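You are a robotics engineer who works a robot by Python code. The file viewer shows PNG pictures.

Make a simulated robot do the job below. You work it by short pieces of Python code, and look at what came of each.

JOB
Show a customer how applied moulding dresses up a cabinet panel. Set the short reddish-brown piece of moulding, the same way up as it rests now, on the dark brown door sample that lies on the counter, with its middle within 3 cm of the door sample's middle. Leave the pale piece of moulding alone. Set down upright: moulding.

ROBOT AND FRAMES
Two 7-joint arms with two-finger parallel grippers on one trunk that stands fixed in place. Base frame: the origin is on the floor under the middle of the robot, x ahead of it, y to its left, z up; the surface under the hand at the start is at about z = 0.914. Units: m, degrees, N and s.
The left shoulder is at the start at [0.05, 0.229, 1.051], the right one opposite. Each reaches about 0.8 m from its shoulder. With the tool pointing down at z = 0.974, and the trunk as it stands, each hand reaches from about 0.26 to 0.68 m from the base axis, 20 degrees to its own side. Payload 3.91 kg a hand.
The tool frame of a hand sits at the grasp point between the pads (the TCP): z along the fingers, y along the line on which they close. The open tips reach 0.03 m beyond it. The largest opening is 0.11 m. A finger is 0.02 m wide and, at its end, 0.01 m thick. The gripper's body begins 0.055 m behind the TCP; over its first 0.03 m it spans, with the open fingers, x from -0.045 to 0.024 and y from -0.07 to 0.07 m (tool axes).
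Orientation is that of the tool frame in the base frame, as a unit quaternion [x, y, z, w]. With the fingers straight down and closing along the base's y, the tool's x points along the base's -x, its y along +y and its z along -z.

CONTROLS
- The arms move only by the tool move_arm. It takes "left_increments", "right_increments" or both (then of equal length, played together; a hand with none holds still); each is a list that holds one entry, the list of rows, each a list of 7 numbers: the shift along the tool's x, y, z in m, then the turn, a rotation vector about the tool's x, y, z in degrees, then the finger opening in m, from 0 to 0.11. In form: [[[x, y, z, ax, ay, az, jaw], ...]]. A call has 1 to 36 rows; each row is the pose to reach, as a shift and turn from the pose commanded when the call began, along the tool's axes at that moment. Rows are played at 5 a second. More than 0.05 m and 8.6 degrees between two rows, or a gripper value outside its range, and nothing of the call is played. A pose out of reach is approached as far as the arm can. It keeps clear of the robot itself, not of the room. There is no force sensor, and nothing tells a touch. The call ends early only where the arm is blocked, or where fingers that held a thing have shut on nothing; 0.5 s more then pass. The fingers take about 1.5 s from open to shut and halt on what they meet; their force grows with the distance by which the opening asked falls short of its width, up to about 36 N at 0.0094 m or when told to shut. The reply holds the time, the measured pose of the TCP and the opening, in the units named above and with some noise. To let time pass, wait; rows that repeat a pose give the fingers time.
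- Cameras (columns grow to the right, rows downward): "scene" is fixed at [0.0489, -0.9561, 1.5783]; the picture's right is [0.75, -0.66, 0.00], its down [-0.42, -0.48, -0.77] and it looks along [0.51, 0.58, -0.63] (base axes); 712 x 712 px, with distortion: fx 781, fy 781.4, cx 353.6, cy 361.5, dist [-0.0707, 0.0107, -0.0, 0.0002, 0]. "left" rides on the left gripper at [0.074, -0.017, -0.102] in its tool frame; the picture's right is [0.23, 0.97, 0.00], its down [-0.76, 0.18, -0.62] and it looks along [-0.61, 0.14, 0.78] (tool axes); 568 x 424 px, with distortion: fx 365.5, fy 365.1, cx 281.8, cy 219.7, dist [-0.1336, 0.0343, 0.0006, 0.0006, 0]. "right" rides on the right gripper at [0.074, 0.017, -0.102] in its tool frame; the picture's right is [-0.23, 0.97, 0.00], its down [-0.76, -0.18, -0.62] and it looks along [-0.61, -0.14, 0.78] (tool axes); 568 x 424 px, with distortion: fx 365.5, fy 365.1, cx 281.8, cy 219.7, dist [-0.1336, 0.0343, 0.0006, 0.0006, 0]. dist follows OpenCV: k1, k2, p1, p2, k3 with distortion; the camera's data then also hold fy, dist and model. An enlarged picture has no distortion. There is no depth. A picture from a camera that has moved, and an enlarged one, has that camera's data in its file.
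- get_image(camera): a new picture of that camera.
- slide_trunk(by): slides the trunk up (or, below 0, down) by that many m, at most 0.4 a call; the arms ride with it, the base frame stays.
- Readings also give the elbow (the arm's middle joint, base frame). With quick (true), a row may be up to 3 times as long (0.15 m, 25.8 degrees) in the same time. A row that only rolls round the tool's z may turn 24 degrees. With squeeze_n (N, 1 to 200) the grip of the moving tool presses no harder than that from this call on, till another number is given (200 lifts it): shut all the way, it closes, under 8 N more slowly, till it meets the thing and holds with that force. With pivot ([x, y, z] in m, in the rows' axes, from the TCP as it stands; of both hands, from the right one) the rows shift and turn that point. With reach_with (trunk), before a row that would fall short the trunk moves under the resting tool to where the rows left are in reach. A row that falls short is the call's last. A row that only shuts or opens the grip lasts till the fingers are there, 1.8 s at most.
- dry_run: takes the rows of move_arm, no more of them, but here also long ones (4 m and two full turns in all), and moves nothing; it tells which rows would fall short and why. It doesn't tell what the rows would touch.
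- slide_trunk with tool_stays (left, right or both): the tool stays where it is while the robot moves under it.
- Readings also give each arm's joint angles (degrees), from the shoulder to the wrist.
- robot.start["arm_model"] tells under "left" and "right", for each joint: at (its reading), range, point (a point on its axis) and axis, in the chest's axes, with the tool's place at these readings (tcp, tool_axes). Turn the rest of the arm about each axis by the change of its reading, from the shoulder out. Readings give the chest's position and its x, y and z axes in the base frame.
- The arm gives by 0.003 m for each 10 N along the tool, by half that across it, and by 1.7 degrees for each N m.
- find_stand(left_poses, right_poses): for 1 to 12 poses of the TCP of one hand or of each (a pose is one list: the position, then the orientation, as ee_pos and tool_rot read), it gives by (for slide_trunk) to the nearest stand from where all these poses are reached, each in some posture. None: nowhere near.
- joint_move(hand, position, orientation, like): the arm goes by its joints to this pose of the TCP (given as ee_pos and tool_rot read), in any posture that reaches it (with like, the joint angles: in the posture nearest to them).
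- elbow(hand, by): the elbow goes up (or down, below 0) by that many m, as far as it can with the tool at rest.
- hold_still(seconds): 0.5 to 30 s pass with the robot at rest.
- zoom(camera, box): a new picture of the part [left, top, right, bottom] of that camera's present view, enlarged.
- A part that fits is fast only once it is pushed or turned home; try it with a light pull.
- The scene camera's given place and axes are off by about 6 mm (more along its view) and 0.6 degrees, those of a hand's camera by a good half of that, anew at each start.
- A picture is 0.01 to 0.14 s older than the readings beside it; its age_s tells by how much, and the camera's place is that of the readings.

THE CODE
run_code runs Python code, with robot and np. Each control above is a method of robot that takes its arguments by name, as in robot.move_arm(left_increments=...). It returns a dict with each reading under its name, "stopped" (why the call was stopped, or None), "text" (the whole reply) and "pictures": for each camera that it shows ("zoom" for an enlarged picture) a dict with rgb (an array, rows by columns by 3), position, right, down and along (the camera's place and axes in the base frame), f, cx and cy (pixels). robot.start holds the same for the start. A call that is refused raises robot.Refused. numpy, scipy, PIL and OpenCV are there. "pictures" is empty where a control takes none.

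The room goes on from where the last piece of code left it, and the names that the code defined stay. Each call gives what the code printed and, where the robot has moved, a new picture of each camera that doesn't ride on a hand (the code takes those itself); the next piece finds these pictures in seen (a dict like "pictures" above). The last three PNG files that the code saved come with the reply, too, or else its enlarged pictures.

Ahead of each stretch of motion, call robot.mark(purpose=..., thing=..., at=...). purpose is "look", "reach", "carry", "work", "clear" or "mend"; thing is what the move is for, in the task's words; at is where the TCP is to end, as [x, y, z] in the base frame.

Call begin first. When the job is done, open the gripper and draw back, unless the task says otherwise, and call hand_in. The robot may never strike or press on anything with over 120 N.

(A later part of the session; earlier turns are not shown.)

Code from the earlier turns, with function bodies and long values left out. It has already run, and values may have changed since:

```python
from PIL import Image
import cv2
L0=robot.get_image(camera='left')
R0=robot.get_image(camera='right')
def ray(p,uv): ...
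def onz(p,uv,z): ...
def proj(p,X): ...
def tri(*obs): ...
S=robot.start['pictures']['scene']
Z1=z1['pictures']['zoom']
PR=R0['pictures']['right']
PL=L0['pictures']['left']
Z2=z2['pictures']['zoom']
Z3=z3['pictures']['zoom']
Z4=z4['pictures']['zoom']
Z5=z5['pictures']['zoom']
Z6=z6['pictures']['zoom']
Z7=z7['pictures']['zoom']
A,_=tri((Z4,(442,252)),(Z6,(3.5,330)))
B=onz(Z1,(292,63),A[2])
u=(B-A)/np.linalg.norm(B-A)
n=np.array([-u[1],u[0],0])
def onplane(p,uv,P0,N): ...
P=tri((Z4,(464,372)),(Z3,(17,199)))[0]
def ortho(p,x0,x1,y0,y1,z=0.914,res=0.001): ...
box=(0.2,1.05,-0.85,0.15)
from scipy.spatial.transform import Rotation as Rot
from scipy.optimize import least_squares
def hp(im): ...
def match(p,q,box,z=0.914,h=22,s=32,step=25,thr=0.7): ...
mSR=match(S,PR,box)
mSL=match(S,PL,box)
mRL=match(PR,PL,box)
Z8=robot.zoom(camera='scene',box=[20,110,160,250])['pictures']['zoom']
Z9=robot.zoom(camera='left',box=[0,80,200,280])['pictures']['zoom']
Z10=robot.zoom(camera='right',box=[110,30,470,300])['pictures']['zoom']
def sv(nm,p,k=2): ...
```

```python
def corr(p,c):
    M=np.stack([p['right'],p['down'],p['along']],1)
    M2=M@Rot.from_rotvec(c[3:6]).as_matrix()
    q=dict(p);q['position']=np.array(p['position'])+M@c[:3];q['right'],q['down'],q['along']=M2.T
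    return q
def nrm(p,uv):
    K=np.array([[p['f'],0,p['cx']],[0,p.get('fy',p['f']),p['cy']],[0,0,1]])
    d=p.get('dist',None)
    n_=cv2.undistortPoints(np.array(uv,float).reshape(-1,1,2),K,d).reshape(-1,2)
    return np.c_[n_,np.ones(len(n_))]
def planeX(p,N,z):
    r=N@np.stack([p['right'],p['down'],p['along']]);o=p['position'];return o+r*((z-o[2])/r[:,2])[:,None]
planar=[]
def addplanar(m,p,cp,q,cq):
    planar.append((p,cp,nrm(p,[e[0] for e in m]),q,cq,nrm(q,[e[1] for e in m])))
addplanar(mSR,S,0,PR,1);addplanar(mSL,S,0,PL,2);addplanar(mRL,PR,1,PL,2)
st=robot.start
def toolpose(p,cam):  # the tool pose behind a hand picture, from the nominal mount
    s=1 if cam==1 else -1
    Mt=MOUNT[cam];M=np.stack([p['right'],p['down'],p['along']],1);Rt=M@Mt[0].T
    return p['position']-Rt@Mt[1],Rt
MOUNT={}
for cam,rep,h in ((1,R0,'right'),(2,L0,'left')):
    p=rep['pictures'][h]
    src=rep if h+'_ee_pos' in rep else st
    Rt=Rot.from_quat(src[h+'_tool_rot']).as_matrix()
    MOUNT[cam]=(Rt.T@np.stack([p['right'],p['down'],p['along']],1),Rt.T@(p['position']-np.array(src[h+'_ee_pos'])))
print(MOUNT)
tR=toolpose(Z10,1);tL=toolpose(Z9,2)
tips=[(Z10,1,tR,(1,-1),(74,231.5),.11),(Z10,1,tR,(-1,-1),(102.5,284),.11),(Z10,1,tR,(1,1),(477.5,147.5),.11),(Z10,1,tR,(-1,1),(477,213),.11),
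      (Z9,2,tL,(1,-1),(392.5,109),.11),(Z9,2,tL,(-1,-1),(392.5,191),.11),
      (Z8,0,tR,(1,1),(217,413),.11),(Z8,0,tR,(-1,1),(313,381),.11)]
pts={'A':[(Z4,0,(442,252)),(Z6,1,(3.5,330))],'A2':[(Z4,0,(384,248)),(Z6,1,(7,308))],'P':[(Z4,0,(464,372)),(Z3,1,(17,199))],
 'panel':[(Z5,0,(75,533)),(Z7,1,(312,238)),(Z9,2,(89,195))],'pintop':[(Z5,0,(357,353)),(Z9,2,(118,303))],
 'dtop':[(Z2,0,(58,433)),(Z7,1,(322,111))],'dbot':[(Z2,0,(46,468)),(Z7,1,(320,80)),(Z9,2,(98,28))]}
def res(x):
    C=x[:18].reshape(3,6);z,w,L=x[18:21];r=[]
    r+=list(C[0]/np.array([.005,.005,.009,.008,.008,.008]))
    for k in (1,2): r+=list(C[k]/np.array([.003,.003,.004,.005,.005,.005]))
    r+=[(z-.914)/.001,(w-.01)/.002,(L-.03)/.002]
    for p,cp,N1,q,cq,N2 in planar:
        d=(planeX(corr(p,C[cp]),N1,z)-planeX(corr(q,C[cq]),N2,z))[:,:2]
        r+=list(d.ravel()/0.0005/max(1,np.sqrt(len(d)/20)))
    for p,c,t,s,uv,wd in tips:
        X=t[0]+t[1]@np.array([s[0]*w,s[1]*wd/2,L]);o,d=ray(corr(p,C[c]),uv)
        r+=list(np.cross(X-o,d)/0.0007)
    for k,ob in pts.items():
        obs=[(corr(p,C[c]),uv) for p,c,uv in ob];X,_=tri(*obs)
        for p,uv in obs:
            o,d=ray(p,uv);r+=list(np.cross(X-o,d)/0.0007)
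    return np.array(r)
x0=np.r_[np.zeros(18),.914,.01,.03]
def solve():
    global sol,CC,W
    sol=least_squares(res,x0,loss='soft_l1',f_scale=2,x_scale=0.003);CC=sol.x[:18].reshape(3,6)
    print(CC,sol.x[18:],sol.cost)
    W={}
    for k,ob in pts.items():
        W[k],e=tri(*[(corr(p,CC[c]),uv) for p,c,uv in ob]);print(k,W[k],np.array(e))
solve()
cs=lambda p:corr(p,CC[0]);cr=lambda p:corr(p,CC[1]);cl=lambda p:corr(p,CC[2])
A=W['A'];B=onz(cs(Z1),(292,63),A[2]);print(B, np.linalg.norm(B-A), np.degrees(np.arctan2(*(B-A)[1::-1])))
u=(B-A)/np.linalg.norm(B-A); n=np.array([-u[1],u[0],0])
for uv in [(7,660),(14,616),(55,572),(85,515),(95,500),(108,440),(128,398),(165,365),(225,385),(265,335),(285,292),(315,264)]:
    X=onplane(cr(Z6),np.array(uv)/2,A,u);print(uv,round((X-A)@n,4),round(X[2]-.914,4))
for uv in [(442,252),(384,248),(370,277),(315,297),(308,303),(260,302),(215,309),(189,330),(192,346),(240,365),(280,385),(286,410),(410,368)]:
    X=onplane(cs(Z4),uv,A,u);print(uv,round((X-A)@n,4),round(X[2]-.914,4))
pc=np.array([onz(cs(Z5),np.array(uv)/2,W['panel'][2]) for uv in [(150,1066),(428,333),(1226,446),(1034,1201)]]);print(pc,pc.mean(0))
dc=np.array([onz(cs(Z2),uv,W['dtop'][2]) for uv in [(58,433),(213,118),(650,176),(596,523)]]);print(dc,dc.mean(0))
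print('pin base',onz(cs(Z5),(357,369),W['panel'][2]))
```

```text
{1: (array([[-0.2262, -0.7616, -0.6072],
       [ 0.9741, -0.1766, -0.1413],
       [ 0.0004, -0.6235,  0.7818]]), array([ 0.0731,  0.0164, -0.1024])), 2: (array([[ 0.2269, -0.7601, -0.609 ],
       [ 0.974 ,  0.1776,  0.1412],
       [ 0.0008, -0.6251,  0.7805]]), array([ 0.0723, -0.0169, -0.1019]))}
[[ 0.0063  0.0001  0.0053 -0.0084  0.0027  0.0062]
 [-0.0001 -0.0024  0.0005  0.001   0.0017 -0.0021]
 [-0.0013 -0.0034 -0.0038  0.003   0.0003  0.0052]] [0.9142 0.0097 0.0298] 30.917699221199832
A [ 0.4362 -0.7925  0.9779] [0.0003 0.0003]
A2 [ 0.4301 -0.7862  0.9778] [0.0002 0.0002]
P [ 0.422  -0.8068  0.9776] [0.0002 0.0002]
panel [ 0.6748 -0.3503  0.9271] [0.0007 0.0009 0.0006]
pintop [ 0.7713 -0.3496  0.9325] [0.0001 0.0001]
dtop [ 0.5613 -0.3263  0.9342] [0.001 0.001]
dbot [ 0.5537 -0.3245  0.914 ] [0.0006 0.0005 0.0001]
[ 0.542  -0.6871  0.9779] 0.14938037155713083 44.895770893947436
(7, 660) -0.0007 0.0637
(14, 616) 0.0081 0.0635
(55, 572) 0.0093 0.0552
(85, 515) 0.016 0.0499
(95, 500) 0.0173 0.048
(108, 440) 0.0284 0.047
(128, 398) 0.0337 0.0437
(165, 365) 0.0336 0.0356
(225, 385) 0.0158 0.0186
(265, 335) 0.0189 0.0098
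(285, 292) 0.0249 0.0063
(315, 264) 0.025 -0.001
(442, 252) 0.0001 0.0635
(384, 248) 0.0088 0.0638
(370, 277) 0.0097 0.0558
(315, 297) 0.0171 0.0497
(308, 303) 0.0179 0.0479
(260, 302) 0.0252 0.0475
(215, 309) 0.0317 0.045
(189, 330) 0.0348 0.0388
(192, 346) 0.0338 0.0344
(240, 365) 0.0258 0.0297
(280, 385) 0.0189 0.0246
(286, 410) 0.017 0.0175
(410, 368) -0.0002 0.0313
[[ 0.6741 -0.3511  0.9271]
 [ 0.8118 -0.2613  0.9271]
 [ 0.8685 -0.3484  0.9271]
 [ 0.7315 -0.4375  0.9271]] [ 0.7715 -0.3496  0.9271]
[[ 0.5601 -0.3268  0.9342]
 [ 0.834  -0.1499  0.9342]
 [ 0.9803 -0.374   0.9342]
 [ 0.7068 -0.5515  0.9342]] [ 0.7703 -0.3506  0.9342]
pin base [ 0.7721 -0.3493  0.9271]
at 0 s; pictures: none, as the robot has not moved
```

```python
from scipy.spatial.transform import Slerp
ez=np.array([0,0,1.])
def frame(yaw):
    a=np.radians(yaw);uu=np.array([np.cos(a),np.sin(a),0]);return uu,np.cross(ez,uu)
def grasp(O,yaw,al,be,w0=-0.058):
    # O: middle of the back's bottom edge
    uu,nn=frame(yaw);a,b=np.radians([al,be])
    v=np.cos(a)*nn-np.sin(a)*ez;w=-np.sin(a)*nn-np.cos(a)*ez
    v0=0.5*((0.064*ez)@v+(0.0338*nn+0.0344*ez)@v)
    z=np.cos(b)*w+np.sin(b)*uu;x=np.cos(b)*uu-np.sin(b)*w;y=np.cross(z,x)
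    wc=0.5*((0.064*ez)@w+(0.0338*nn+0.0344*ez)@w)
    return O+v0*v+w0*w-uu*(wc-w0)*np.tan(b),Rot.from_matrix(np.stack([x,y,z],1))
def rows_from(cur,poses):
    p0,r0=cur
    return [list(map(float,np.r_[r0.inv().apply(p-p0),(r0.inv()*r).as_rotvec(degrees=True),j])) for p,r,j in poses]
cur=(np.array(st['right_ee_pos']),Rot.from_quat(st['right_tool_rot']))
O1=(A+B)/2;O1[2]=.914
DC=np.array([0.7713,-0.3496,0.927]);ud,nd=frame(33)
O2=DC+0.0055*nd
for al,be in ((0,0),(20,30),(30,30),(33,30),(35,33)):
    g=grasp(O1,44.9,al,be);pl=grasp(O2,33,al,be)
    pre=g[0]-0.09*g[1].apply([0,0,1])
    poses=[(pre,g[1],.07),(g[0],g[1],.07),(g[0]+.06*ez,g[1],.04),(pl[0]+.05*ez,pl[1],.04),(pl[0],pl[1],.04)]
    print(al,be,g[0],pl[0]);print(robot.dry_run(right_increments=[rows_from(cur,poses)])['text'])
    print(robot.find_stand(right_poses=[list(map(float,np.r_[p,r.as_quat()])) for p,r,_ in poses])['text'])
```

```text
0 0 [ 0.4771 -0.7278  0.972 ] [ 0.7591 -0.3308  0.985 ]
right hand would fall short: row 1, 2, 3, 4, 5 (row 1: the arm is stretched; short by 0.114 m and 32.0 degrees; no clear posture reaches the last pose from here; with reach_with the robot looks for a place from which the rows are in reach)
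by: None
20 30 [ 0.4732 -0.7288  0.9688] [ 0.7551 -0.331   0.9818]
right hand would fall short: row 1, 2, 3, 4, 5 (row 1: the arm is stretched; short by 0.021 m and 6.0 degrees; another posture of the arm reaches the last pose; with reach_with the robot looks for a place from which the rows are in reach)
by: None
30 30 [ 0.4718 -0.7282  0.9692] [ 0.7538 -0.3301  0.9822]
right hand would fall short: row 4, 5 (row 4: joint 1, 2 at its end (1 is at the shoulder); short by 0.049 m and 1.0 degrees; another posture of the arm reaches the last pose; with reach_with the robot looks for a place from which the rows are in reach)
by: None
33 30 [ 0.4712 -0.728   0.9695] [ 0.7532 -0.3297  0.9825]
right hand would fall short: row 4, 5 (row 4: joint 1, 2 at its end (1 is at the shoulder); short by 0.044 m and 1.0 degrees; another posture of the arm reaches the last pose; with reach_with the robot looks for a place from which the rows are in reach)
by: None
35 33 [ 0.4702 -0.7282  0.9698] [ 0.7522 -0.3298  0.9828]
right hand would fall short: row 4, 5 (row 4: joint 1, 2 at its end (1 is at the shoulder); short by 0.031 m and 1.0 degrees; another posture of the arm reaches the last pose; with reach_with the robot looks for a place from which the rows are in reach)
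by: None
at 0 s; pictures: scene
```

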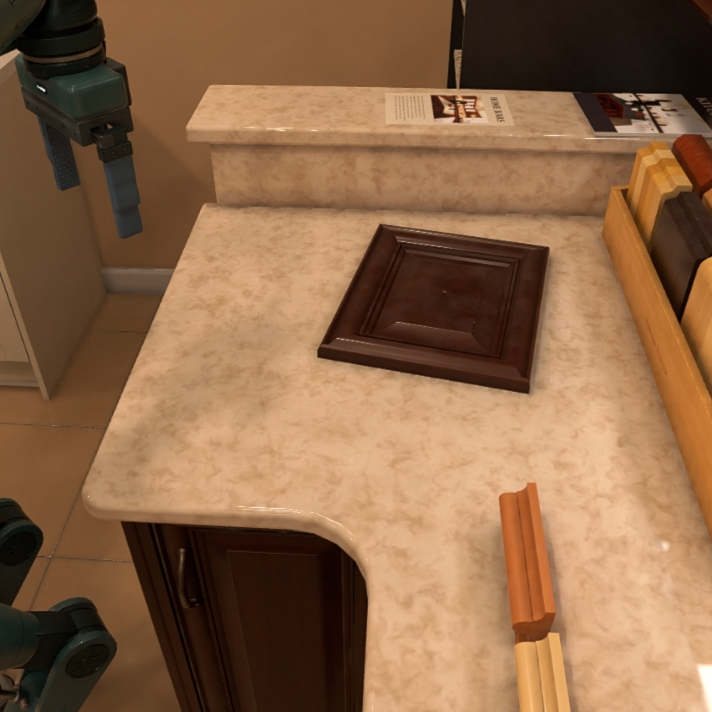

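```python
am=st['arm_model']['right'];q0=np.array(am['at']);lo,hi=np.array(am['range']).T
PT=np.array(am['point']);AX=np.array(am['axis']);AX/=np.linalg.norm(AX,axis=1)[:,None]
def fk(q,cz=1.051):
    Rm=np.eye(3);t=np.array([0,0.0005,cz]);P=[]
    for i in range(7):
        P.append(Rm@PT[i]+t)
        Ri=Rot.from_rotvec(AX[i]*np.radians(q[i]-q0[i])).as_matrix()
        t=t+Rm@(PT[i]-Ri@PT[i]);Rm=Rm@Ri
    return Rm@np.array(am['tcp'])+t,Rot.from_matrix(Rm@np.array(am['tool_axes']).T),np.array(P)
def ik(p,r,seed,cz=1.051,wreg=2e-5):
    def f(q):
        a,b,_=fk(q,cz);return np.r_[a-p,0.2*(r.inv()*b).as_rotvec(),wreg*(q-seed)]
    s=least_squares(f,np.clip(seed,lo+.01,hi-.01),bounds=(lo,hi));return s.x,np.linalg.norm(s.fun[:6])
for j4 in (2,10,20,30,40):
    q=q0.copy();q[3]=j4;P=fk(q)[2];print(j4,np.linalg.norm(P[5]-P[1]))
al,be=33,31
g=grasp(O1,44.9,al,be);pl=grasp(O2,33,al,be)
pre=g[0]-0.09*g[1].apply([0,0,1])
poses=[(pre,g[1],.07),(g[0],g[1],.07),(g[0]+.06*ez,g[1],.04),(pl[0]+.04*ez,pl[1],.04),(pl[0],pl[1],.04)]
for p,r,_ in poses: print(robot.find_stand(right_poses=[list(map(float,np.r_[p,r.as_quat()]))])['text'])
np.set_printoptions(precision=3,suppress=True,linewidth=150)
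rng=np.random.default_rng(0)
for k in (0,4):
    sols=[]
    for i in range(40):
        q,e=ik(poses[k][0],poses[k][1],rng.uniform(lo,hi),wreg=2e-6)
        if e<1e-3: sols.append(q)
    print('pose',k)
    for q in sorted(sols,key=lambda q:q[0]):print(q.round(0),fk(q)[2][3])
```

```text
2 0.6106022521032496
10 0.6111610318022302
20 0.607674564027825
30 0.5995645982726441
40 0.5868929088860741
by: 0.1
by: None
by: None
by: 0.1
by: 0.1
pose 0
[-66.  92.  94.  50. 101. -79.  87.] [ 0.078 -0.538  1.065]
[-54.  92.  81.  50. 102. -78.  87.] [ 0.077 -0.538  1.067]
[-41.  92.  67.  50. -77.  78. -93.] [ 0.076 -0.538  1.069]
[-34.  92.  59.  50. -76.  77. -93.] [ 0.076 -0.537  1.071]
[ -26.  131.  -50.   50. -141.  -64.   47.] [ 0.145 -0.471  1.22 ]
[-18.  93.  41.  50. -74.  76. -93.] [ 0.074 -0.537  1.075]
[ -17.  126.  -40.   50. -161.  -60.   54.] [ 0.116 -0.487  1.211]
[-15.  93.  37.  50. -73.  76. -93.] [ 0.073 -0.537  1.076]
[  -9.  119.  -29.   50.   -4.   59. -116.] [ 0.088 -0.504  1.19 ]
[  -7.  118.  -28.   50.   -8.   59. -114.] [ 0.085 -0.506  1.185]
[ -4.  95.  24.  50. -70.  75. -94.] [ 0.071 -0.537  1.082]
[  1.  96.  15.  50. 114. -73.  85.] [ 0.069 -0.536  1.089]
[  2. 109. -14.  50. 145. -63.  76.] [ 0.067 -0.524  1.147]
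[  53.   72.   12.   50. -116.   96.  -95.] [ 0.134 -0.525  1.013]
[  57.   68.   19.   50. -127.  100.  -98.] [ 0.154 -0.518  1.006]
[  67.   59.   33.   50.   29. -107.   74.] [ 0.196 -0.499  1.006]
[ 70.  87. -36.  50. -84.  81. -92.] [ 0.084 -0.537  1.055]
[  72.   54.   40.   50. -164.  109. -111.] [ 0.217 -0.488  1.014]
[ 73.  87. -40.  50. -83.  81. -92.] [ 0.083 -0.537  1.057]
[ 76.  87. -43.  50. -83.  81. -92.] [ 0.083 -0.537  1.058]
[ 81.  87. -49.  50.  98. -80.  87.] [ 0.082 -0.537  1.059]
[  96.   42.   66.   50.  145.  106. -132.] [ 0.265 -0.45   1.082]
[  96.   42.   67.   50.  145.  106. -132.] [ 0.266 -0.45   1.084]
[100.  88. -70.  50. 100. -79.  87.] [ 0.08  -0.538  1.063]
[ 104.   40.   75.   50.  131.  101. -137.] [ 0.267 -0.443  1.11 ]
[107.  88. -78.  50. -79.  79. -93.] [ 0.079 -0.538  1.064]
[110.  39.  82.  50. -61. -97.  40.] [ 0.263 -0.439  1.133]
[122.  39.  94.  50. -80. -88.  37.] [ 0.246 -0.438  1.17 ]
[ 128.   88. -101.   50.  102.  -78.   87.] [ 0.077 -0.538  1.067]
[ 138.   88. -112.   50.  103.  -78.   87.] [ 0.076 -0.538  1.069]
[ 157.   50.  133.   50.   34.   63. -132.] [ 0.137 -0.475  1.218]
pose 4
[ 76.  11.  -8.  43.   8. -74. 134.] [ 0.35  -0.287  0.995]
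[ 76.   5.   8.  43.  -6. -74. 127.] [ 0.354 -0.26   0.994]
[  76.   15.  -17.   43. -164.   74.  -43.] [ 0.347 -0.303  0.999]
[  76.   15.  -17.   43. -164.   74.  -43.] [ 0.347 -0.303  0.999]
[ 77.   1.  19.  43. 164.  74. -57.] [ 0.356 -0.242  0.998]
[ 77.   1.  20.  43. -17. -73. 122.] [ 0.356 -0.241  0.998]
[ 77.   0.  22.  43. 162.  73. -59.] [ 0.356 -0.237  1.   ]
[ 77.  -0.  23.  43. -19. -73. 121.] [ 0.356 -0.235  1.   ]
[ 78.  -3.  30.  43. -25. -72. 118.] [ 0.357 -0.225  1.006]
[ 82.  24. -47.  43.  40. -68. 147.] [ 0.339 -0.341  1.026]
[ 83.  -8.  49.  43. -42. -68. 112.] [ 0.358 -0.2    1.026]
[  90.   28.  -70.   43. -122.   62.  -27.] [ 0.333 -0.357  1.056]
[  93.   29.  -79.   43. -116.   60.  -25.] [ 0.331 -0.36   1.069]
[  93.   29.  -80.   43. -115.   60.  -25.] [ 0.331 -0.36   1.07 ]
[  97.   29.  -90.   43. -108.   57.  -24.] [ 0.329 -0.361  1.083]
[ 97. -13.  90.  43. -76. -55. 103.] [ 0.354 -0.177  1.088]
[ 97. -13.  91.  43. 103.  55. -77.] [ 0.354 -0.177  1.09 ]
[ 98.  29. -93.  43.  75. -55. 157.] [ 0.328 -0.361  1.089]
[ 98. -13.  94.  43. 101.  54. -77.] [ 0.353 -0.177  1.094]
[ 102.   28. -104.   43.  -96.   52.  -22.] [ 0.327 -0.359  1.105]
[ 102.   28. -105.   43.   84.  -52.  158.] [ 0.327 -0.359  1.105]
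[ 103.   28. -106.   43.  -95.   51.  -22.] [ 0.326 -0.359  1.107]
[ 105.   28. -113.   43.  -89.   49.  -22.] [ 0.326 -0.356  1.117]
[ 107.   26. -121.   43.   97.  -46.  158.] [ 0.325 -0.351  1.127]
[ 108.   26. -122.   43.  -81.   46.  -23.] [ 0.325 -0.35   1.129]
[ 108.   26. -124.   43.  100.  -45.  157.] [ 0.325 -0.349  1.131]
[ 111.   24. -132.   43.  -72.   43.  -24.] [ 0.325 -0.342  1.141]
[ 113.   22. -142.   43.  118.  -39.  154.] [ 0.325 -0.332  1.153]
[ 115.   -4.  147.   43. -136.  -35.  111.] [ 0.339 -0.22   1.165]
[ 115.   20. -147.   43.  -56.   38.  -27.] [ 0.325 -0.325  1.158]
[ 115.   20. -147.   43.  -56.   38.  -27.] [ 0.325 -0.325  1.158]
at 0 s; pictures: scene
```

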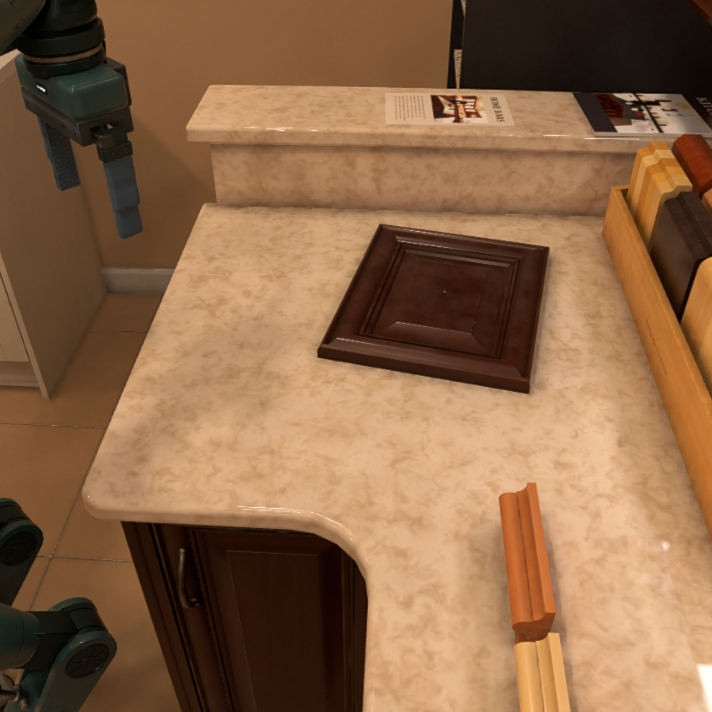

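```python
wdir=g[1].apply([-np.sin(np.radians(be)),0,np.cos(np.radians(be))])
for pre in (g[0]-0.10*wdir, g[0]-0.11*g[1].apply([0,0,1])):
  for seed in ([110,78,-70,40,-90,80,-90],[135,75,-105,40,-65,70,-95]):
    qp,e=ik(pre,g[1],np.array(seed,float));print('pre',pre,qp.round(1),e)
    for t in np.linspace(0,1,9):
        a,b,P=fk(q0+(qp-q0)*t);print('  ',a,b.apply([0,0,1]),P[3])
    q=qp
    for p,r,_ in poses[1:]:
        q,e=ik(p,r,q);print(q.round(0),round(e,4))
```

```text
pre [ 0.433 -0.69   1.053] [104.5  87.9 -74.5  60.  -82.1  78.2 -82.6] 7.4198624495105884e-06
   [ 0.3   -0.334  1.265] [ 0.  0. -1.] [ 0.043 -0.397  1.312]
   [ 0.281 -0.425  1.273] [ 0.221  0.072 -0.973] [-0.004 -0.432  1.28 ]
   [ 0.26  -0.511  1.257] [ 0.397  0.111 -0.911] [-0.036 -0.462  1.237]
   [ 0.248 -0.584  1.218] [ 0.522  0.131 -0.843] [-0.05  -0.488  1.189]
   [ 0.255 -0.64   1.166] [ 0.603  0.141 -0.785] [-0.048 -0.509  1.141]
   [ 0.281 -0.675  1.114] [ 0.649  0.144 -0.747] [-0.029 -0.525  1.101]
   [ 0.325 -0.691  1.072] [ 0.671  0.135 -0.729] [ 0.002 -0.535  1.073]
   [ 0.378 -0.694  1.05 ] [ 0.683  0.102 -0.723] [ 0.04  -0.539  1.06 ]
   [ 0.433 -0.69   1.053] [ 0.694  0.033 -0.719] [ 0.078 -0.538  1.064]
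[ 92.  80. -77.  41. -71.  68. -98.] 0.0
[104.  75. -76.  35. -80.  76. -96.] 0.0
[ 100.   27.  -88.   39. -107.   60.  -27.] 0.0
[  96.   29.  -89.   43. -108.   57.  -24.] 0.0
pre [ 0.433 -0.69   1.053] [ 134.7   87.9 -106.7   60.   -80.1   77.1  -82.8] 9.679102809724077e-06
   [ 0.3   -0.334  1.265] [ 0.  0. -1.] [ 0.043 -0.397  1.312]
   [ 0.267 -0.439  1.274] [ 0.245  0.081 -0.966] [-0.018 -0.433  1.275]
   [ 0.233 -0.535  1.247] [ 0.435  0.133 -0.89 ] [-0.058 -0.464  1.222]
   [ 0.218 -0.611  1.191] [ 0.562  0.17  -0.809] [-0.074 -0.491  1.163]
   [ 0.231 -0.66   1.124] [ 0.635  0.2   -0.746] [-0.065 -0.511  1.108]
   [ 0.272 -0.683  1.065] [ 0.668  0.22  -0.711] [-0.037 -0.526  1.067]
   [ 0.329 -0.689  1.03 ] [ 0.678  0.212 -0.704] [ 0.003 -0.536  1.046]
   [ 0.387 -0.687  1.026] [ 0.683  0.155 -0.714] [ 0.043 -0.539  1.047]
   [ 0.433 -0.69   1.053] [ 0.694  0.033 -0.719] [ 0.076 -0.538  1.068]
[ 114.   80. -109.   41.  -59.   64.  -99.] 0.0
[ 122.   75. -109.   35.  -65.   72.  -98.] 0.0
[ 110.   25. -118.   39.  -81.   51.  -26.] 0.0
[ 107.   27. -120.   43.  -83.   47.  -22.] 0.0
pre [ 0.395 -0.732  1.049] [106.2  88.6 -73.2  50.8 -82.   82.3 -92.2] 4.961343967383817e-06
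   [ 0.3   -0.334  1.265] [ 0.  0. -1.] [ 0.043 -0.397  1.312]
   [ 0.278 -0.427  1.278] [ 0.233  0.075 -0.97 ] [-0.005 -0.431  1.28 ]
   [ 0.253 -0.517  1.266] [ 0.419  0.114 -0.901] [-0.037 -0.461  1.237]
   [ 0.235 -0.595  1.229] [ 0.55   0.131 -0.825] [-0.053 -0.487  1.188]
   [ 0.236 -0.656  1.177] [ 0.632  0.138 -0.762] [-0.051 -0.508  1.141]
   [ 0.257 -0.697  1.121] [ 0.677  0.139 -0.723] [-0.032 -0.524  1.101]
   [ 0.296 -0.719  1.075] [ 0.694  0.13  -0.708] [-0.002 -0.534  1.072]
   [ 0.345 -0.729  1.049] [ 0.697  0.1   -0.71 ] [ 0.036 -0.539  1.06 ]
   [ 0.395 -0.732  1.049] [ 0.694  0.033 -0.719] [ 0.074 -0.538  1.064]
[ 92.  80. -77.  41. -71.  68. -98.] 0.0
[104.  75. -76.  35. -80.  77. -96.] 0.0
[ 100.   27.  -88.   39. -107.   60.  -27.] 0.0
[  96.   29.  -89.   43. -108.   57.  -24.] 0.0
pre [ 0.395 -0.732  1.049] [ 136.4   88.6 -104.8   50.8  -80.5   81.6  -92.3] 7.263380947924272e-06
   [ 0.3   -0.334  1.265] [ 0.  0. -1.] [ 0.043 -0.397  1.312]
   [ 0.264 -0.441  1.279] [ 0.257  0.083 -0.963] [-0.019 -0.432  1.275]
   [ 0.225 -0.541  1.256] [ 0.456  0.132 -0.88 ] [-0.06  -0.463  1.222]
   [ 0.203 -0.621  1.201] [ 0.589  0.165 -0.792] [-0.076 -0.49   1.163]
   [ 0.211 -0.676  1.132] [ 0.663  0.192 -0.724] [-0.068 -0.51   1.108]
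   [ 0.247 -0.706  1.07 ] [ 0.695  0.21  -0.688] [-0.04  -0.526  1.066]
   [ 0.3   -0.717  1.031] [ 0.701  0.205 -0.684] [-0.    -0.535  1.045]
   [ 0.354 -0.722  1.023] [ 0.696  0.152 -0.701] [ 0.04  -0.539  1.046]
   [ 0.395 -0.732  1.049] [ 0.694  0.033 -0.719] [ 0.072 -0.538  1.067]
[ 114.   80. -109.   41.  -59.   64.  -99.] 0.0
[ 122.   75. -108.   35.  -65.   72.  -98.] 0.0
[ 110.   25. -118.   39.  -81.   51.  -26.] 0.0
[ 107.   27. -120.   43.  -84.   47.  -22.] 0.0
at 0 s; pictures: none, as the robot has not moved
```

```python
pre=g[0]-g[1].apply([-0.028,0,0.10])
qp,e=ik(pre,g[1],np.array([112,78,-72,40,-90,80,-90.]));print(pre,qp)
fl=lambda a:[float(x) for x in a]
robot.mark(purpose='reach',thing='short reddish-brown piece of moulding',at=fl(g[0]))
r1=robot.joint_move(hand='right',position=fl(pre),orientation=fl(g[1].as_quat()),like=fl(qp))
print(r1['text'])
cur=(pre,g[1])
R1=robot.get_image(camera='right')['pictures']['right'];sv('R1',R1)
```

```text
[ 0.413 -0.709  1.054] [107.525  88.69  -75.898  56.42  -81.968  80.418 -86.753]
clock: 3.8
left_ee_pos: [0.4165, -0.0045, 1.2579]
left_tool_rot: [-0.001, 1.0, -0.001, 0.0]
left_width: 0.1103
left_joint angles: [147.7, -7.2, -120.4, 38.6, 153.1, -115.3, 44.4]
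left_elbow: [0.2217, 0.1713, 1.3018]
right_ee_pos: [0.4128, -0.7088, 1.054]
right_tool_rot: [0.826, 0.421, 0.342, 0.154]
right_width: 0.1099
right_joint angles: [90.6, 88.4, -57.9, 56.4, -83.0, 81.1, -86.3]
right_elbow: [0.0768, -0.5364, 1.0625]
trunk travel left (down, up): [-0.271, 0.232]
chest position: [-0.0001, -0.0013, 1.0501]
chest axes: [[1.0, 0.0, 0.0], [0.0, 1.0, 0.0], [0.0, 0.0, 1.0]]
at 4 s; pictures: scene, R1.png
```

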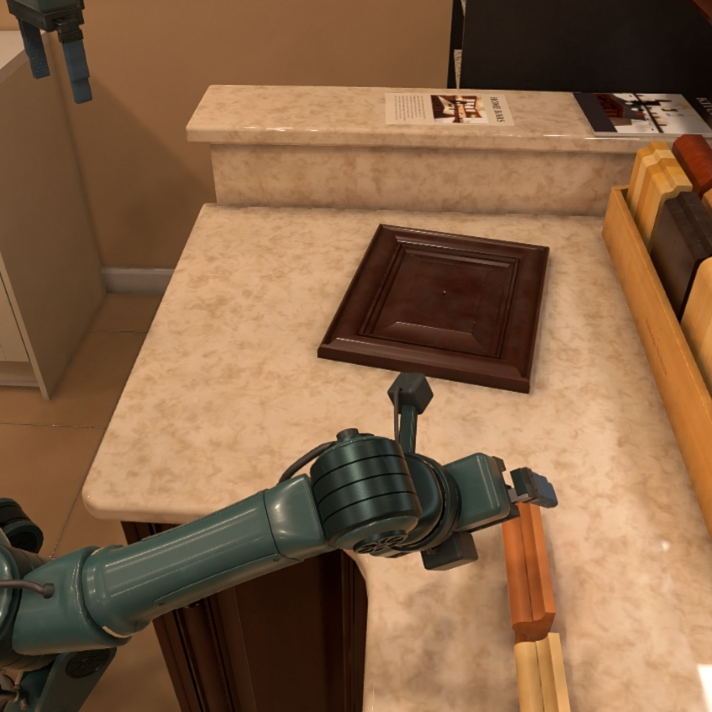

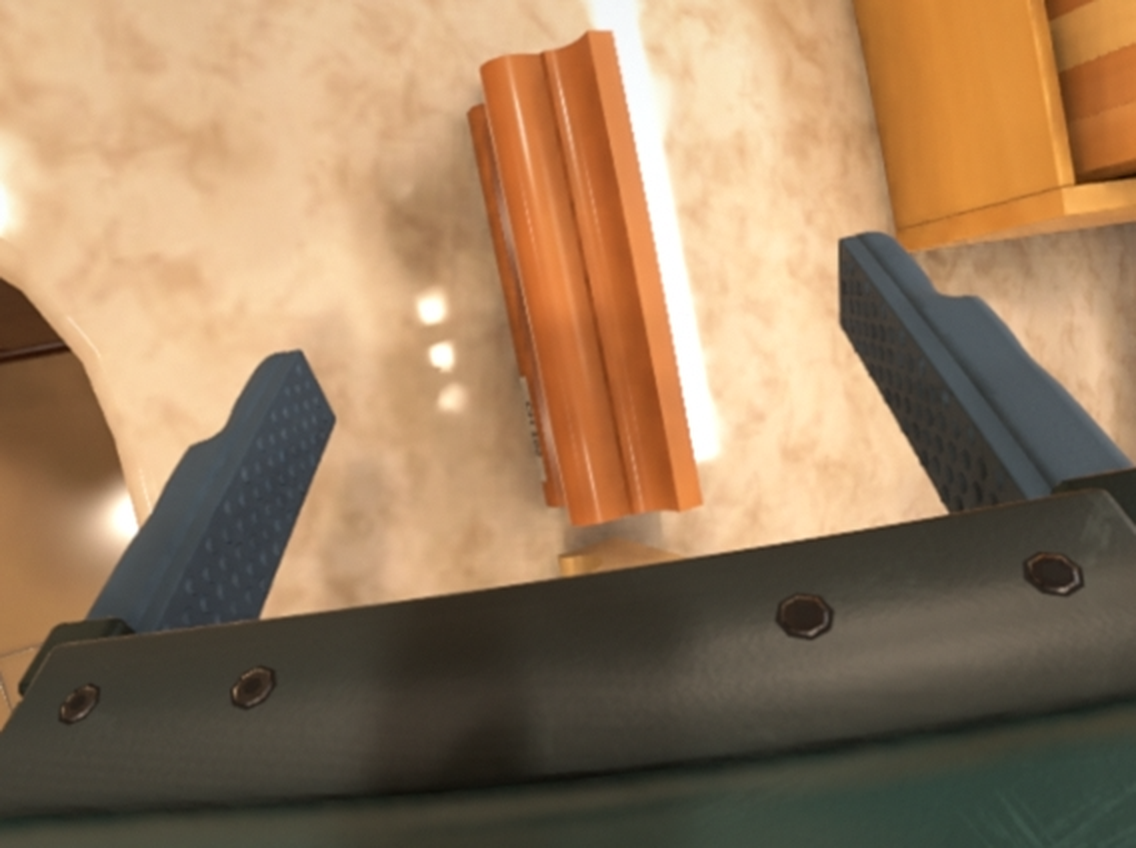

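```python
np.set_printoptions(precision=4,suppress=True,linewidth=150)
print(proj(cr(R1),np.array([A,B]))*2)
pts['A'].append((R1,1,(351,252)));pts['A2'].append((R1,1,(340,255)))
pts['B']=[(Z1,0,(292,63)),(R1,1,(305.5,15.5))];pts['B2']=[(Z1,0,(268,62)),(R1,1,(294.5,15))]
pts['footA']=[(Z6,1,(157.5,132)),(R1,1,(271.5,246))]
m=match(S,R1,(0.35,0.68,-0.88,-0.58),s=20,h=16,step=16);print(len(m))
if len(m)>3: addplanar(m,S,0,R1,1)
del pts['footA']
solve()
A,B=W['A'],W['B'];print(np.linalg.norm(B-A),np.degrees(np.arctan2(*(B-A)[1::-1])))
Sx=seen['scene']
for uv in [(476,560),(427,570),(470,531)]:
    X=onplane(cs(Sx),uv,pre+g[1].apply([0,0.015,0]),g[1].apply([0,1,0]));print('box',g[1].inv().apply(X-pre))
poses=[(g[0],g[1],.07),(g[0]+.06*ez,g[1],.04),(pl[0]+.04*ez,pl[1],.04),(pl[0],pl[1],.04)]
print(robot.dry_run(right_increments=[rows_from(cur,poses)])['text'])
```

```text
[[697.9611 509.9507]
 [607.1708  36.6495]]
47
[[ 0.0088 -0.0012  0.0036 -0.0085  0.0008  0.0045]
 [-0.0004 -0.0012 -0.0006  0.001   0.0034 -0.0045]
 [-0.0014 -0.0026 -0.0053  0.003   0.003   0.0036]] [0.9149 0.0097 0.0284] 46.3384702183657
A [ 0.4378 -0.7932  0.9788] [0.0002 0.0006 0.0004]
A2 [ 0.4319 -0.787   0.9787] [0.0001 0.0003 0.0002]
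P [ 0.4239 -0.8076  0.9784] [0.0001 0.0001]
panel [ 0.676  -0.3495  0.9277] [0.0006 0.001  0.0006]
pintop [ 0.7727 -0.3485  0.933 ] [0. 0.]
dtop [ 0.5622 -0.3257  0.9348] [0.0009 0.0009]
dbot [ 0.5546 -0.324   0.9146] [0.0006 0.0005 0.0001]
B [ 0.544  -0.6872  0.9782] [0.0002 0.0002]
B2 [ 0.5372 -0.6814  0.9794] [0.0001 0.0001]
0.1500575112209208 44.98732250484349
box [-0.0439  0.015  -0.063 ]
box [-0.053   0.015  -0.1565]
box [-0.021   0.015  -0.0579]
every row is in reach
at 4 s; pictures: scene
```

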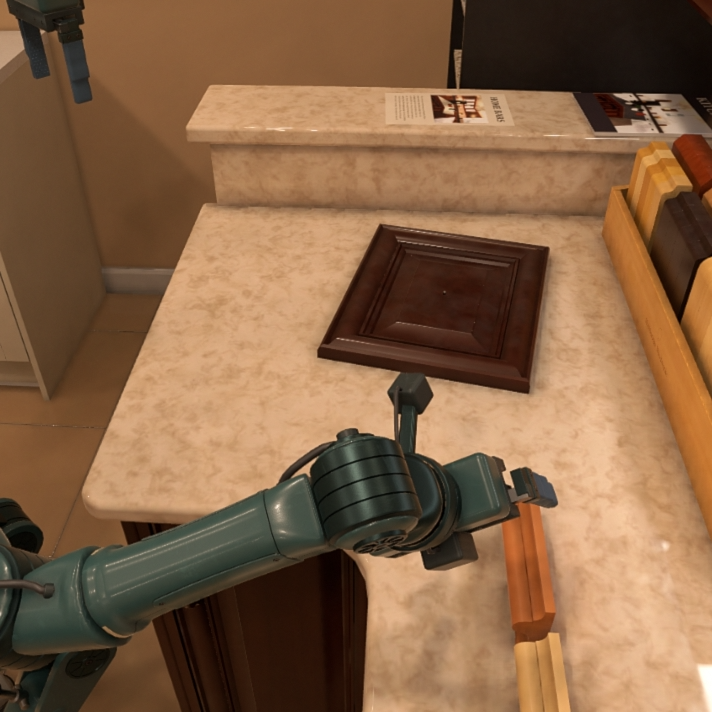

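```python
O1=(A+B)/2;O1[2]=.9143
g=grasp(O1,45.0,al,be,w0=-0.0585)
def ease(t):return t*t*(3-2*t)
def line(a,b,N,jaw):
    sl=Slerp([0,1],Rot.concatenate([a[1],b[1]]))
    return [(a[0]+(b[0]-a[0])*ease(t),sl(ease(t)),jaw) for t in np.arange(1,N+1)/N]
def go(poses,**k):
    global cur
    r=robot.move_arm(right_increments=[rows_from(cur,poses)],**k)
    cur=(poses[-1][0],poses[-1][1])
    print('stopped',r['stopped'],'t',r['clock'],'cmd',cur[0],'got',r['right_ee_pos'],'rot err',(cur[1].inv()*Rot.from_quat(r['right_tool_rot'])).as_rotvec(degrees=True),'w',r['right_width'],r['right_joint angles'],r['right_elbow'])
    return r
robot.mark(purpose='reach',thing='short reddish-brown piece of moulding',at=fl(g[0]))
r2=go(line(cur,g,10,0.066))
R2=robot.get_image(camera='right')['pictures']['right'];sv('R2',R2)
Z11=robot.zoom(camera='scene',box=[430,460,640,670])['pictures']['zoom'];sv('z11',Z11,1)
print(proj(cr(R2),np.array([A,(A+B)/2,B]))*2)
```

```text
stopped None t 6.1 cmd [ 0.4725 -0.7286  0.9702] got [0.4728, -0.7293, 0.9682] rot err [-0.1256 -0.0631  0.3261] w 0.0662 [81.9, 78.6, -61.3, 40.4, -76.7, 69.8, -96.8] [0.1277, -0.5293, 1.049]
[[752.6259 759.6545]
 [686.2187 374.1214]
 [602.1181 -47.7949]]
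at 6 s; pictures: scene, R2.png, z11.png
```

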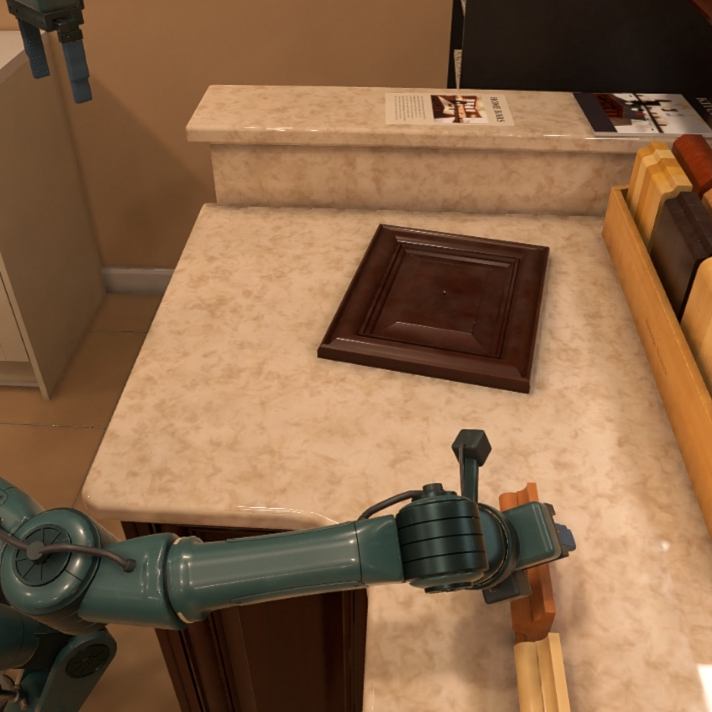

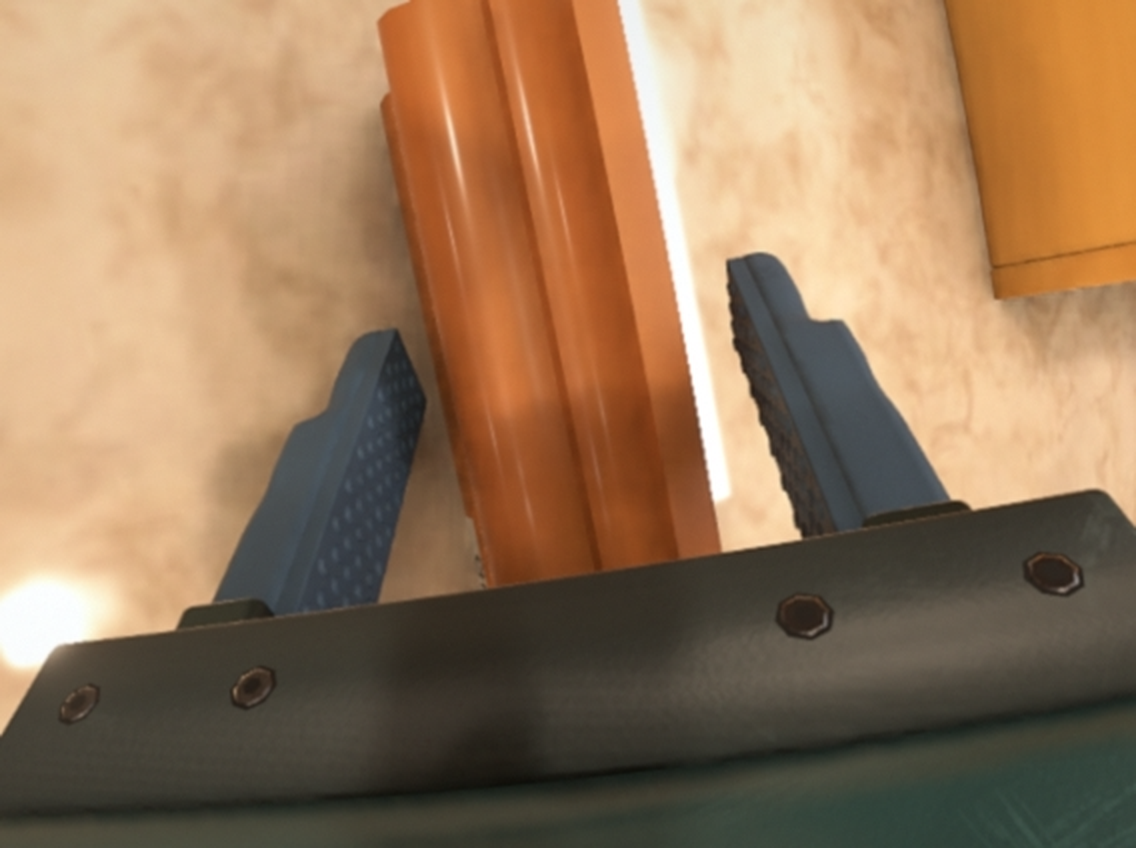

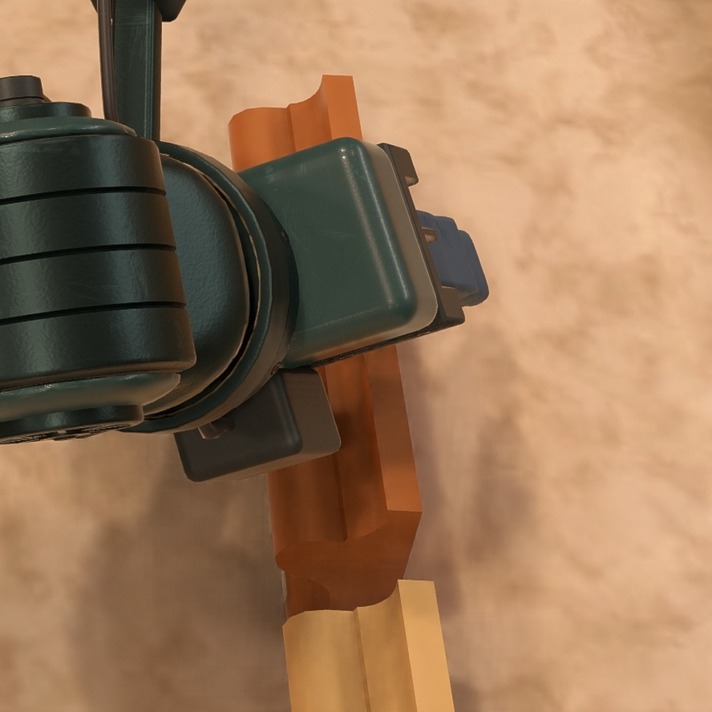

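```python
r3=go([(g[0],g[1],0.0)],squeeze_n=12)
R3=robot.get_image(camera='right')['pictures']['right'];sv('R3',R3)
Z12=robot.zoom(camera='scene',box=[430,460,640,670])['pictures']['zoom'];sv('z12',Z12,1)
```

```text
stopped None t 8.1 cmd [ 0.4725 -0.7286  0.9702] got [0.4723, -0.729, 0.9687] rot err [0.0022 0.2114 0.0025] w 0.0441 [82.0, 78.6, -61.1, 40.2, -76.5, 70.0, -97.4] [0.1283, -0.5289, 1.0483]
at 8 s; pictures: scene, R3.png, z12.png
```

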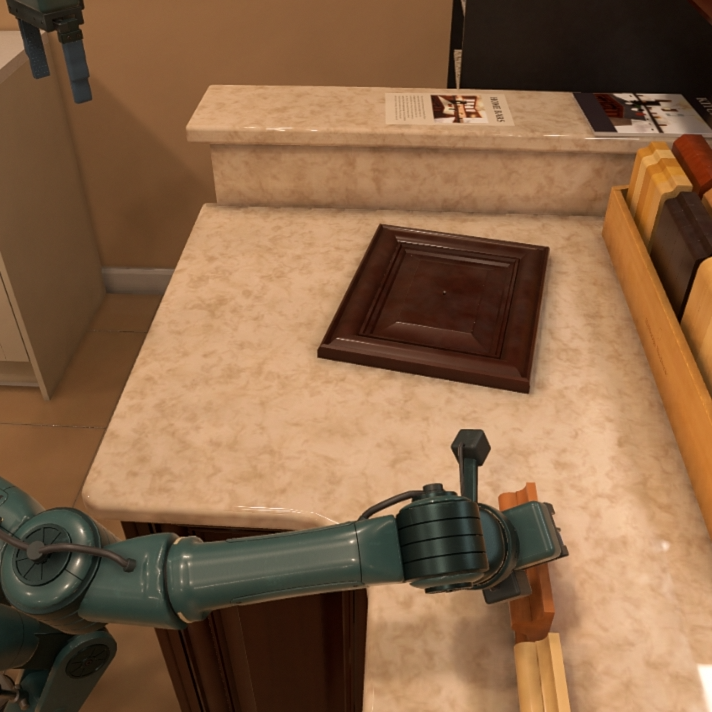

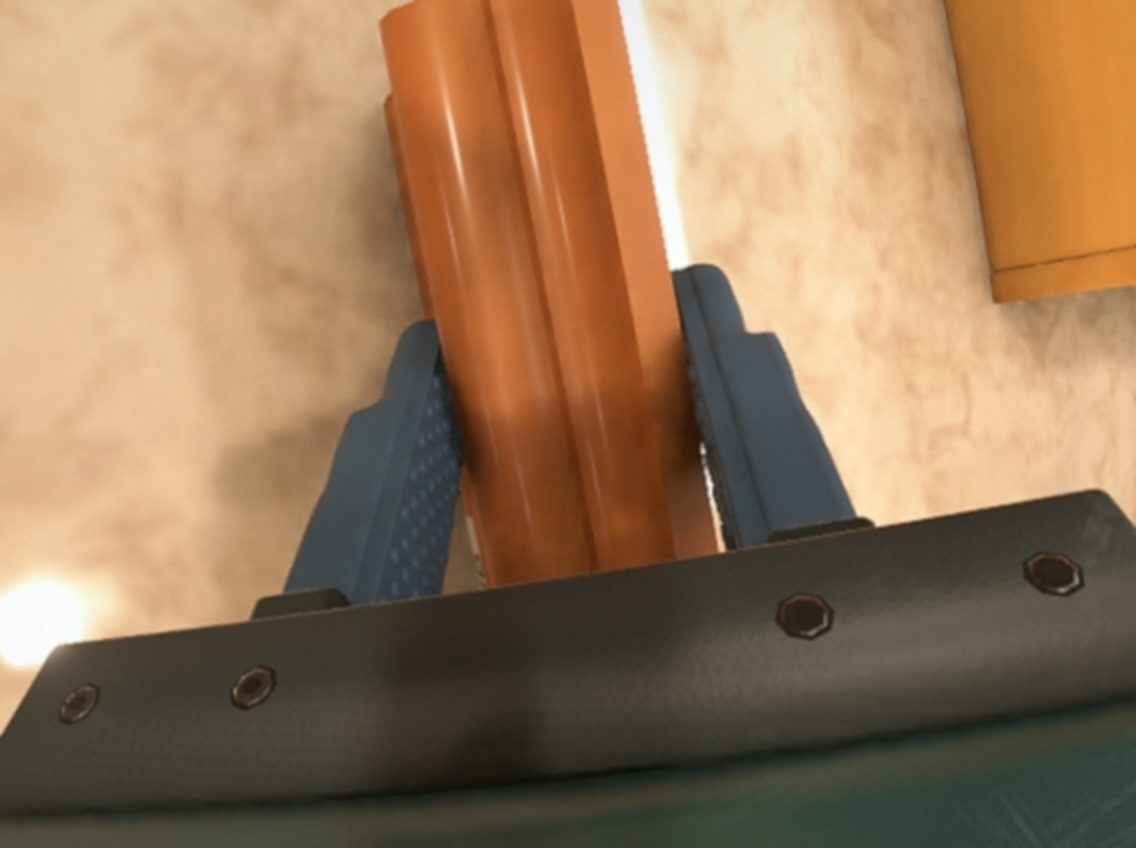

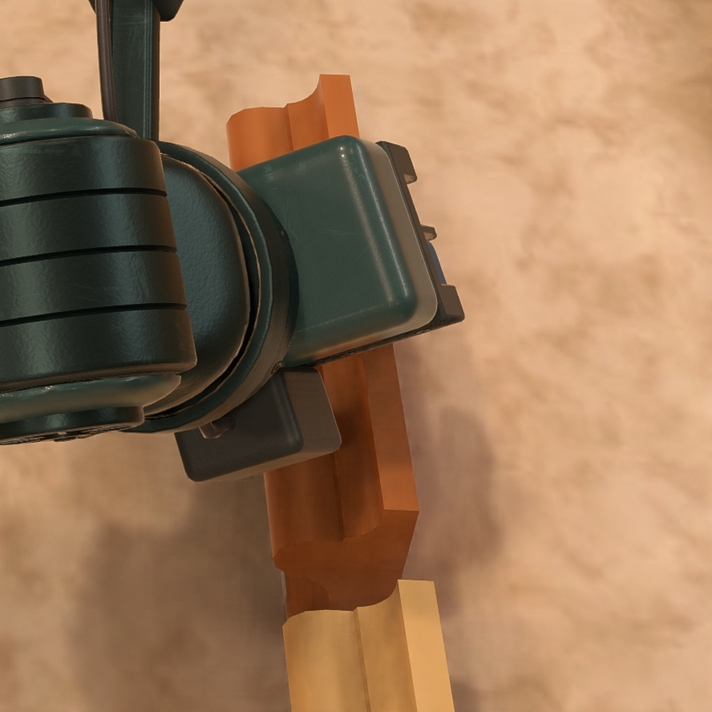

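```python
DC=np.array([0.7727,-0.3485,0.9274]);O2=DC+0.0055*nd
pl=grasp(O2,33,al,be,w0=-0.0585)
robot.mark(purpose='carry',thing='short reddish-brown piece of moulding',at=fl(pl[0]))
dirc=(pl[0]-g[0]);dirc[2]=0;dirc/=np.linalg.norm(dirc)
ps=[(g[0]+0.05*ease(t)*ez+0.025*ease(t)**2*dirc,g[1],0.0) for t in np.arange(1,7)/6]
r4=go(ps)
R4=robot.get_image(camera='right')['pictures']['right'];sv('R4',R4)
Z13=robot.zoom(camera='scene',box=[430,420,680,670])['pictures']['zoom'];sv('z13',Z13,1)
```

```text
stopped None t 9.8 cmd [ 0.4868 -0.7081  1.0202] got [0.4871, -0.7089, 1.0208] rot err [ 0.2303  0.3262 -0.0137] w 0.0439 [90.9, 75.8, -60.0, 41.7, -85.6, 76.0, -91.2] [0.1419, -0.522, 1.0594]
at 10 s; pictures: scene, R4.png, z13.png
```

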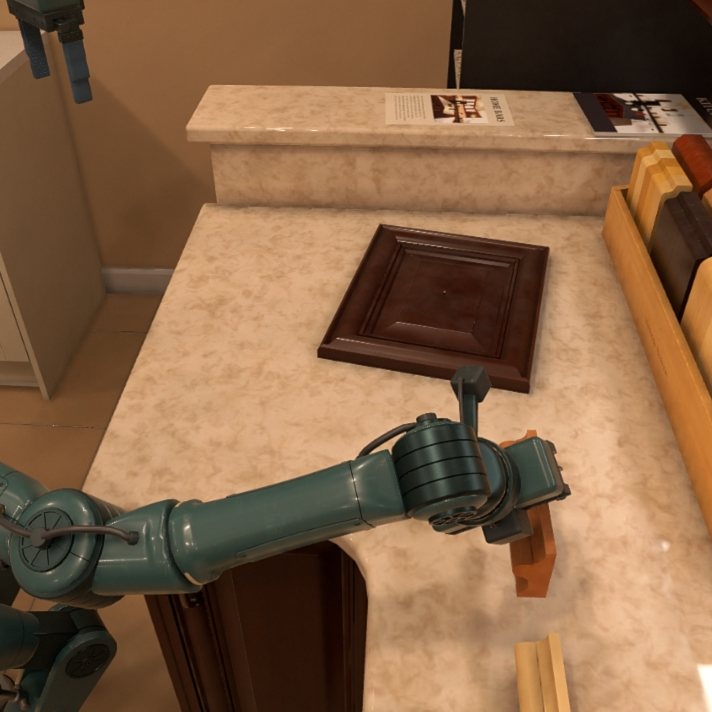

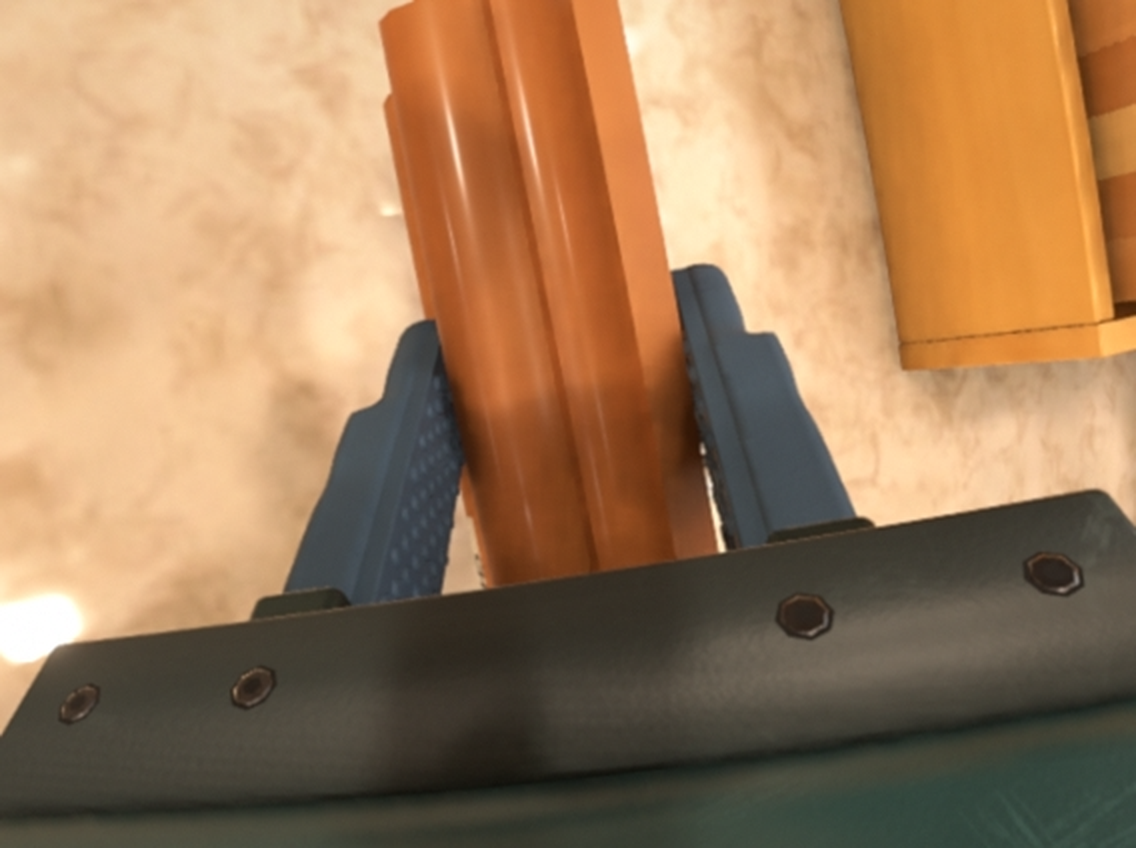

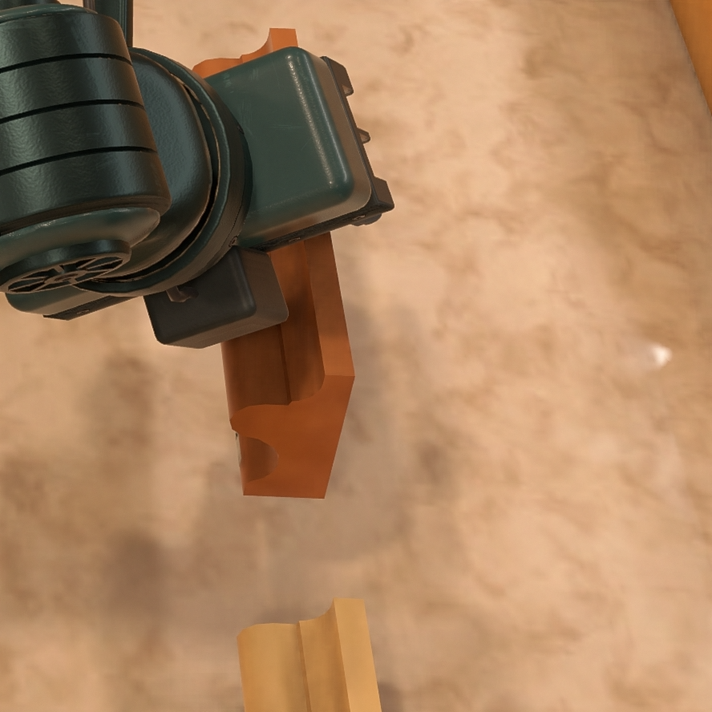

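```python
hov=(pl[0]+0.016*ez,pl[1]);a=cur
sl=Slerp([0,1],Rot.concatenate([a[1],hov[1]]));ps=[]
N=20
for t in np.arange(1,N+1)/N:
    s=ease(min(1,t/0.95));p=a[0]+(hov[0]-a[0])*s
    p[2]=a[0][2]+0.012*np.sin(np.pi*t)+(hov[0][2]-a[0][2])*ease(max(0,(t-0.65)/0.35))
    ps.append((p,sl(s),0.0))
d=robot.dry_run(right_increments=[rows_from(cur,ps+[(pl[0]-0.003*ez,pl[1],0.0)])])['text'];print(d)
if 'every row' in d:
    r5=go(ps)
    R5=robot.get_image(camera='right')['pictures']['right'];sv('R5',R5)
    Z14=robot.zoom(camera='scene',box=[365,200,505,340])['pictures']['zoom'];sv('z14',Z14,2)
```

```text
every row is in reach
stopped None t 14.1 cmd [ 0.7541 -0.3287  0.9993] got [0.7555, -0.3291, 0.9994] rot err [-0.0495 -0.1049  0.1208] w 0.0439 [92.9, 27.0, -74.1, 40.6, -118.6, 62.2, -27.3] [0.3354, -0.3526, 1.0716]
at 14 s; pictures: scene, R5.png, z14.png
```

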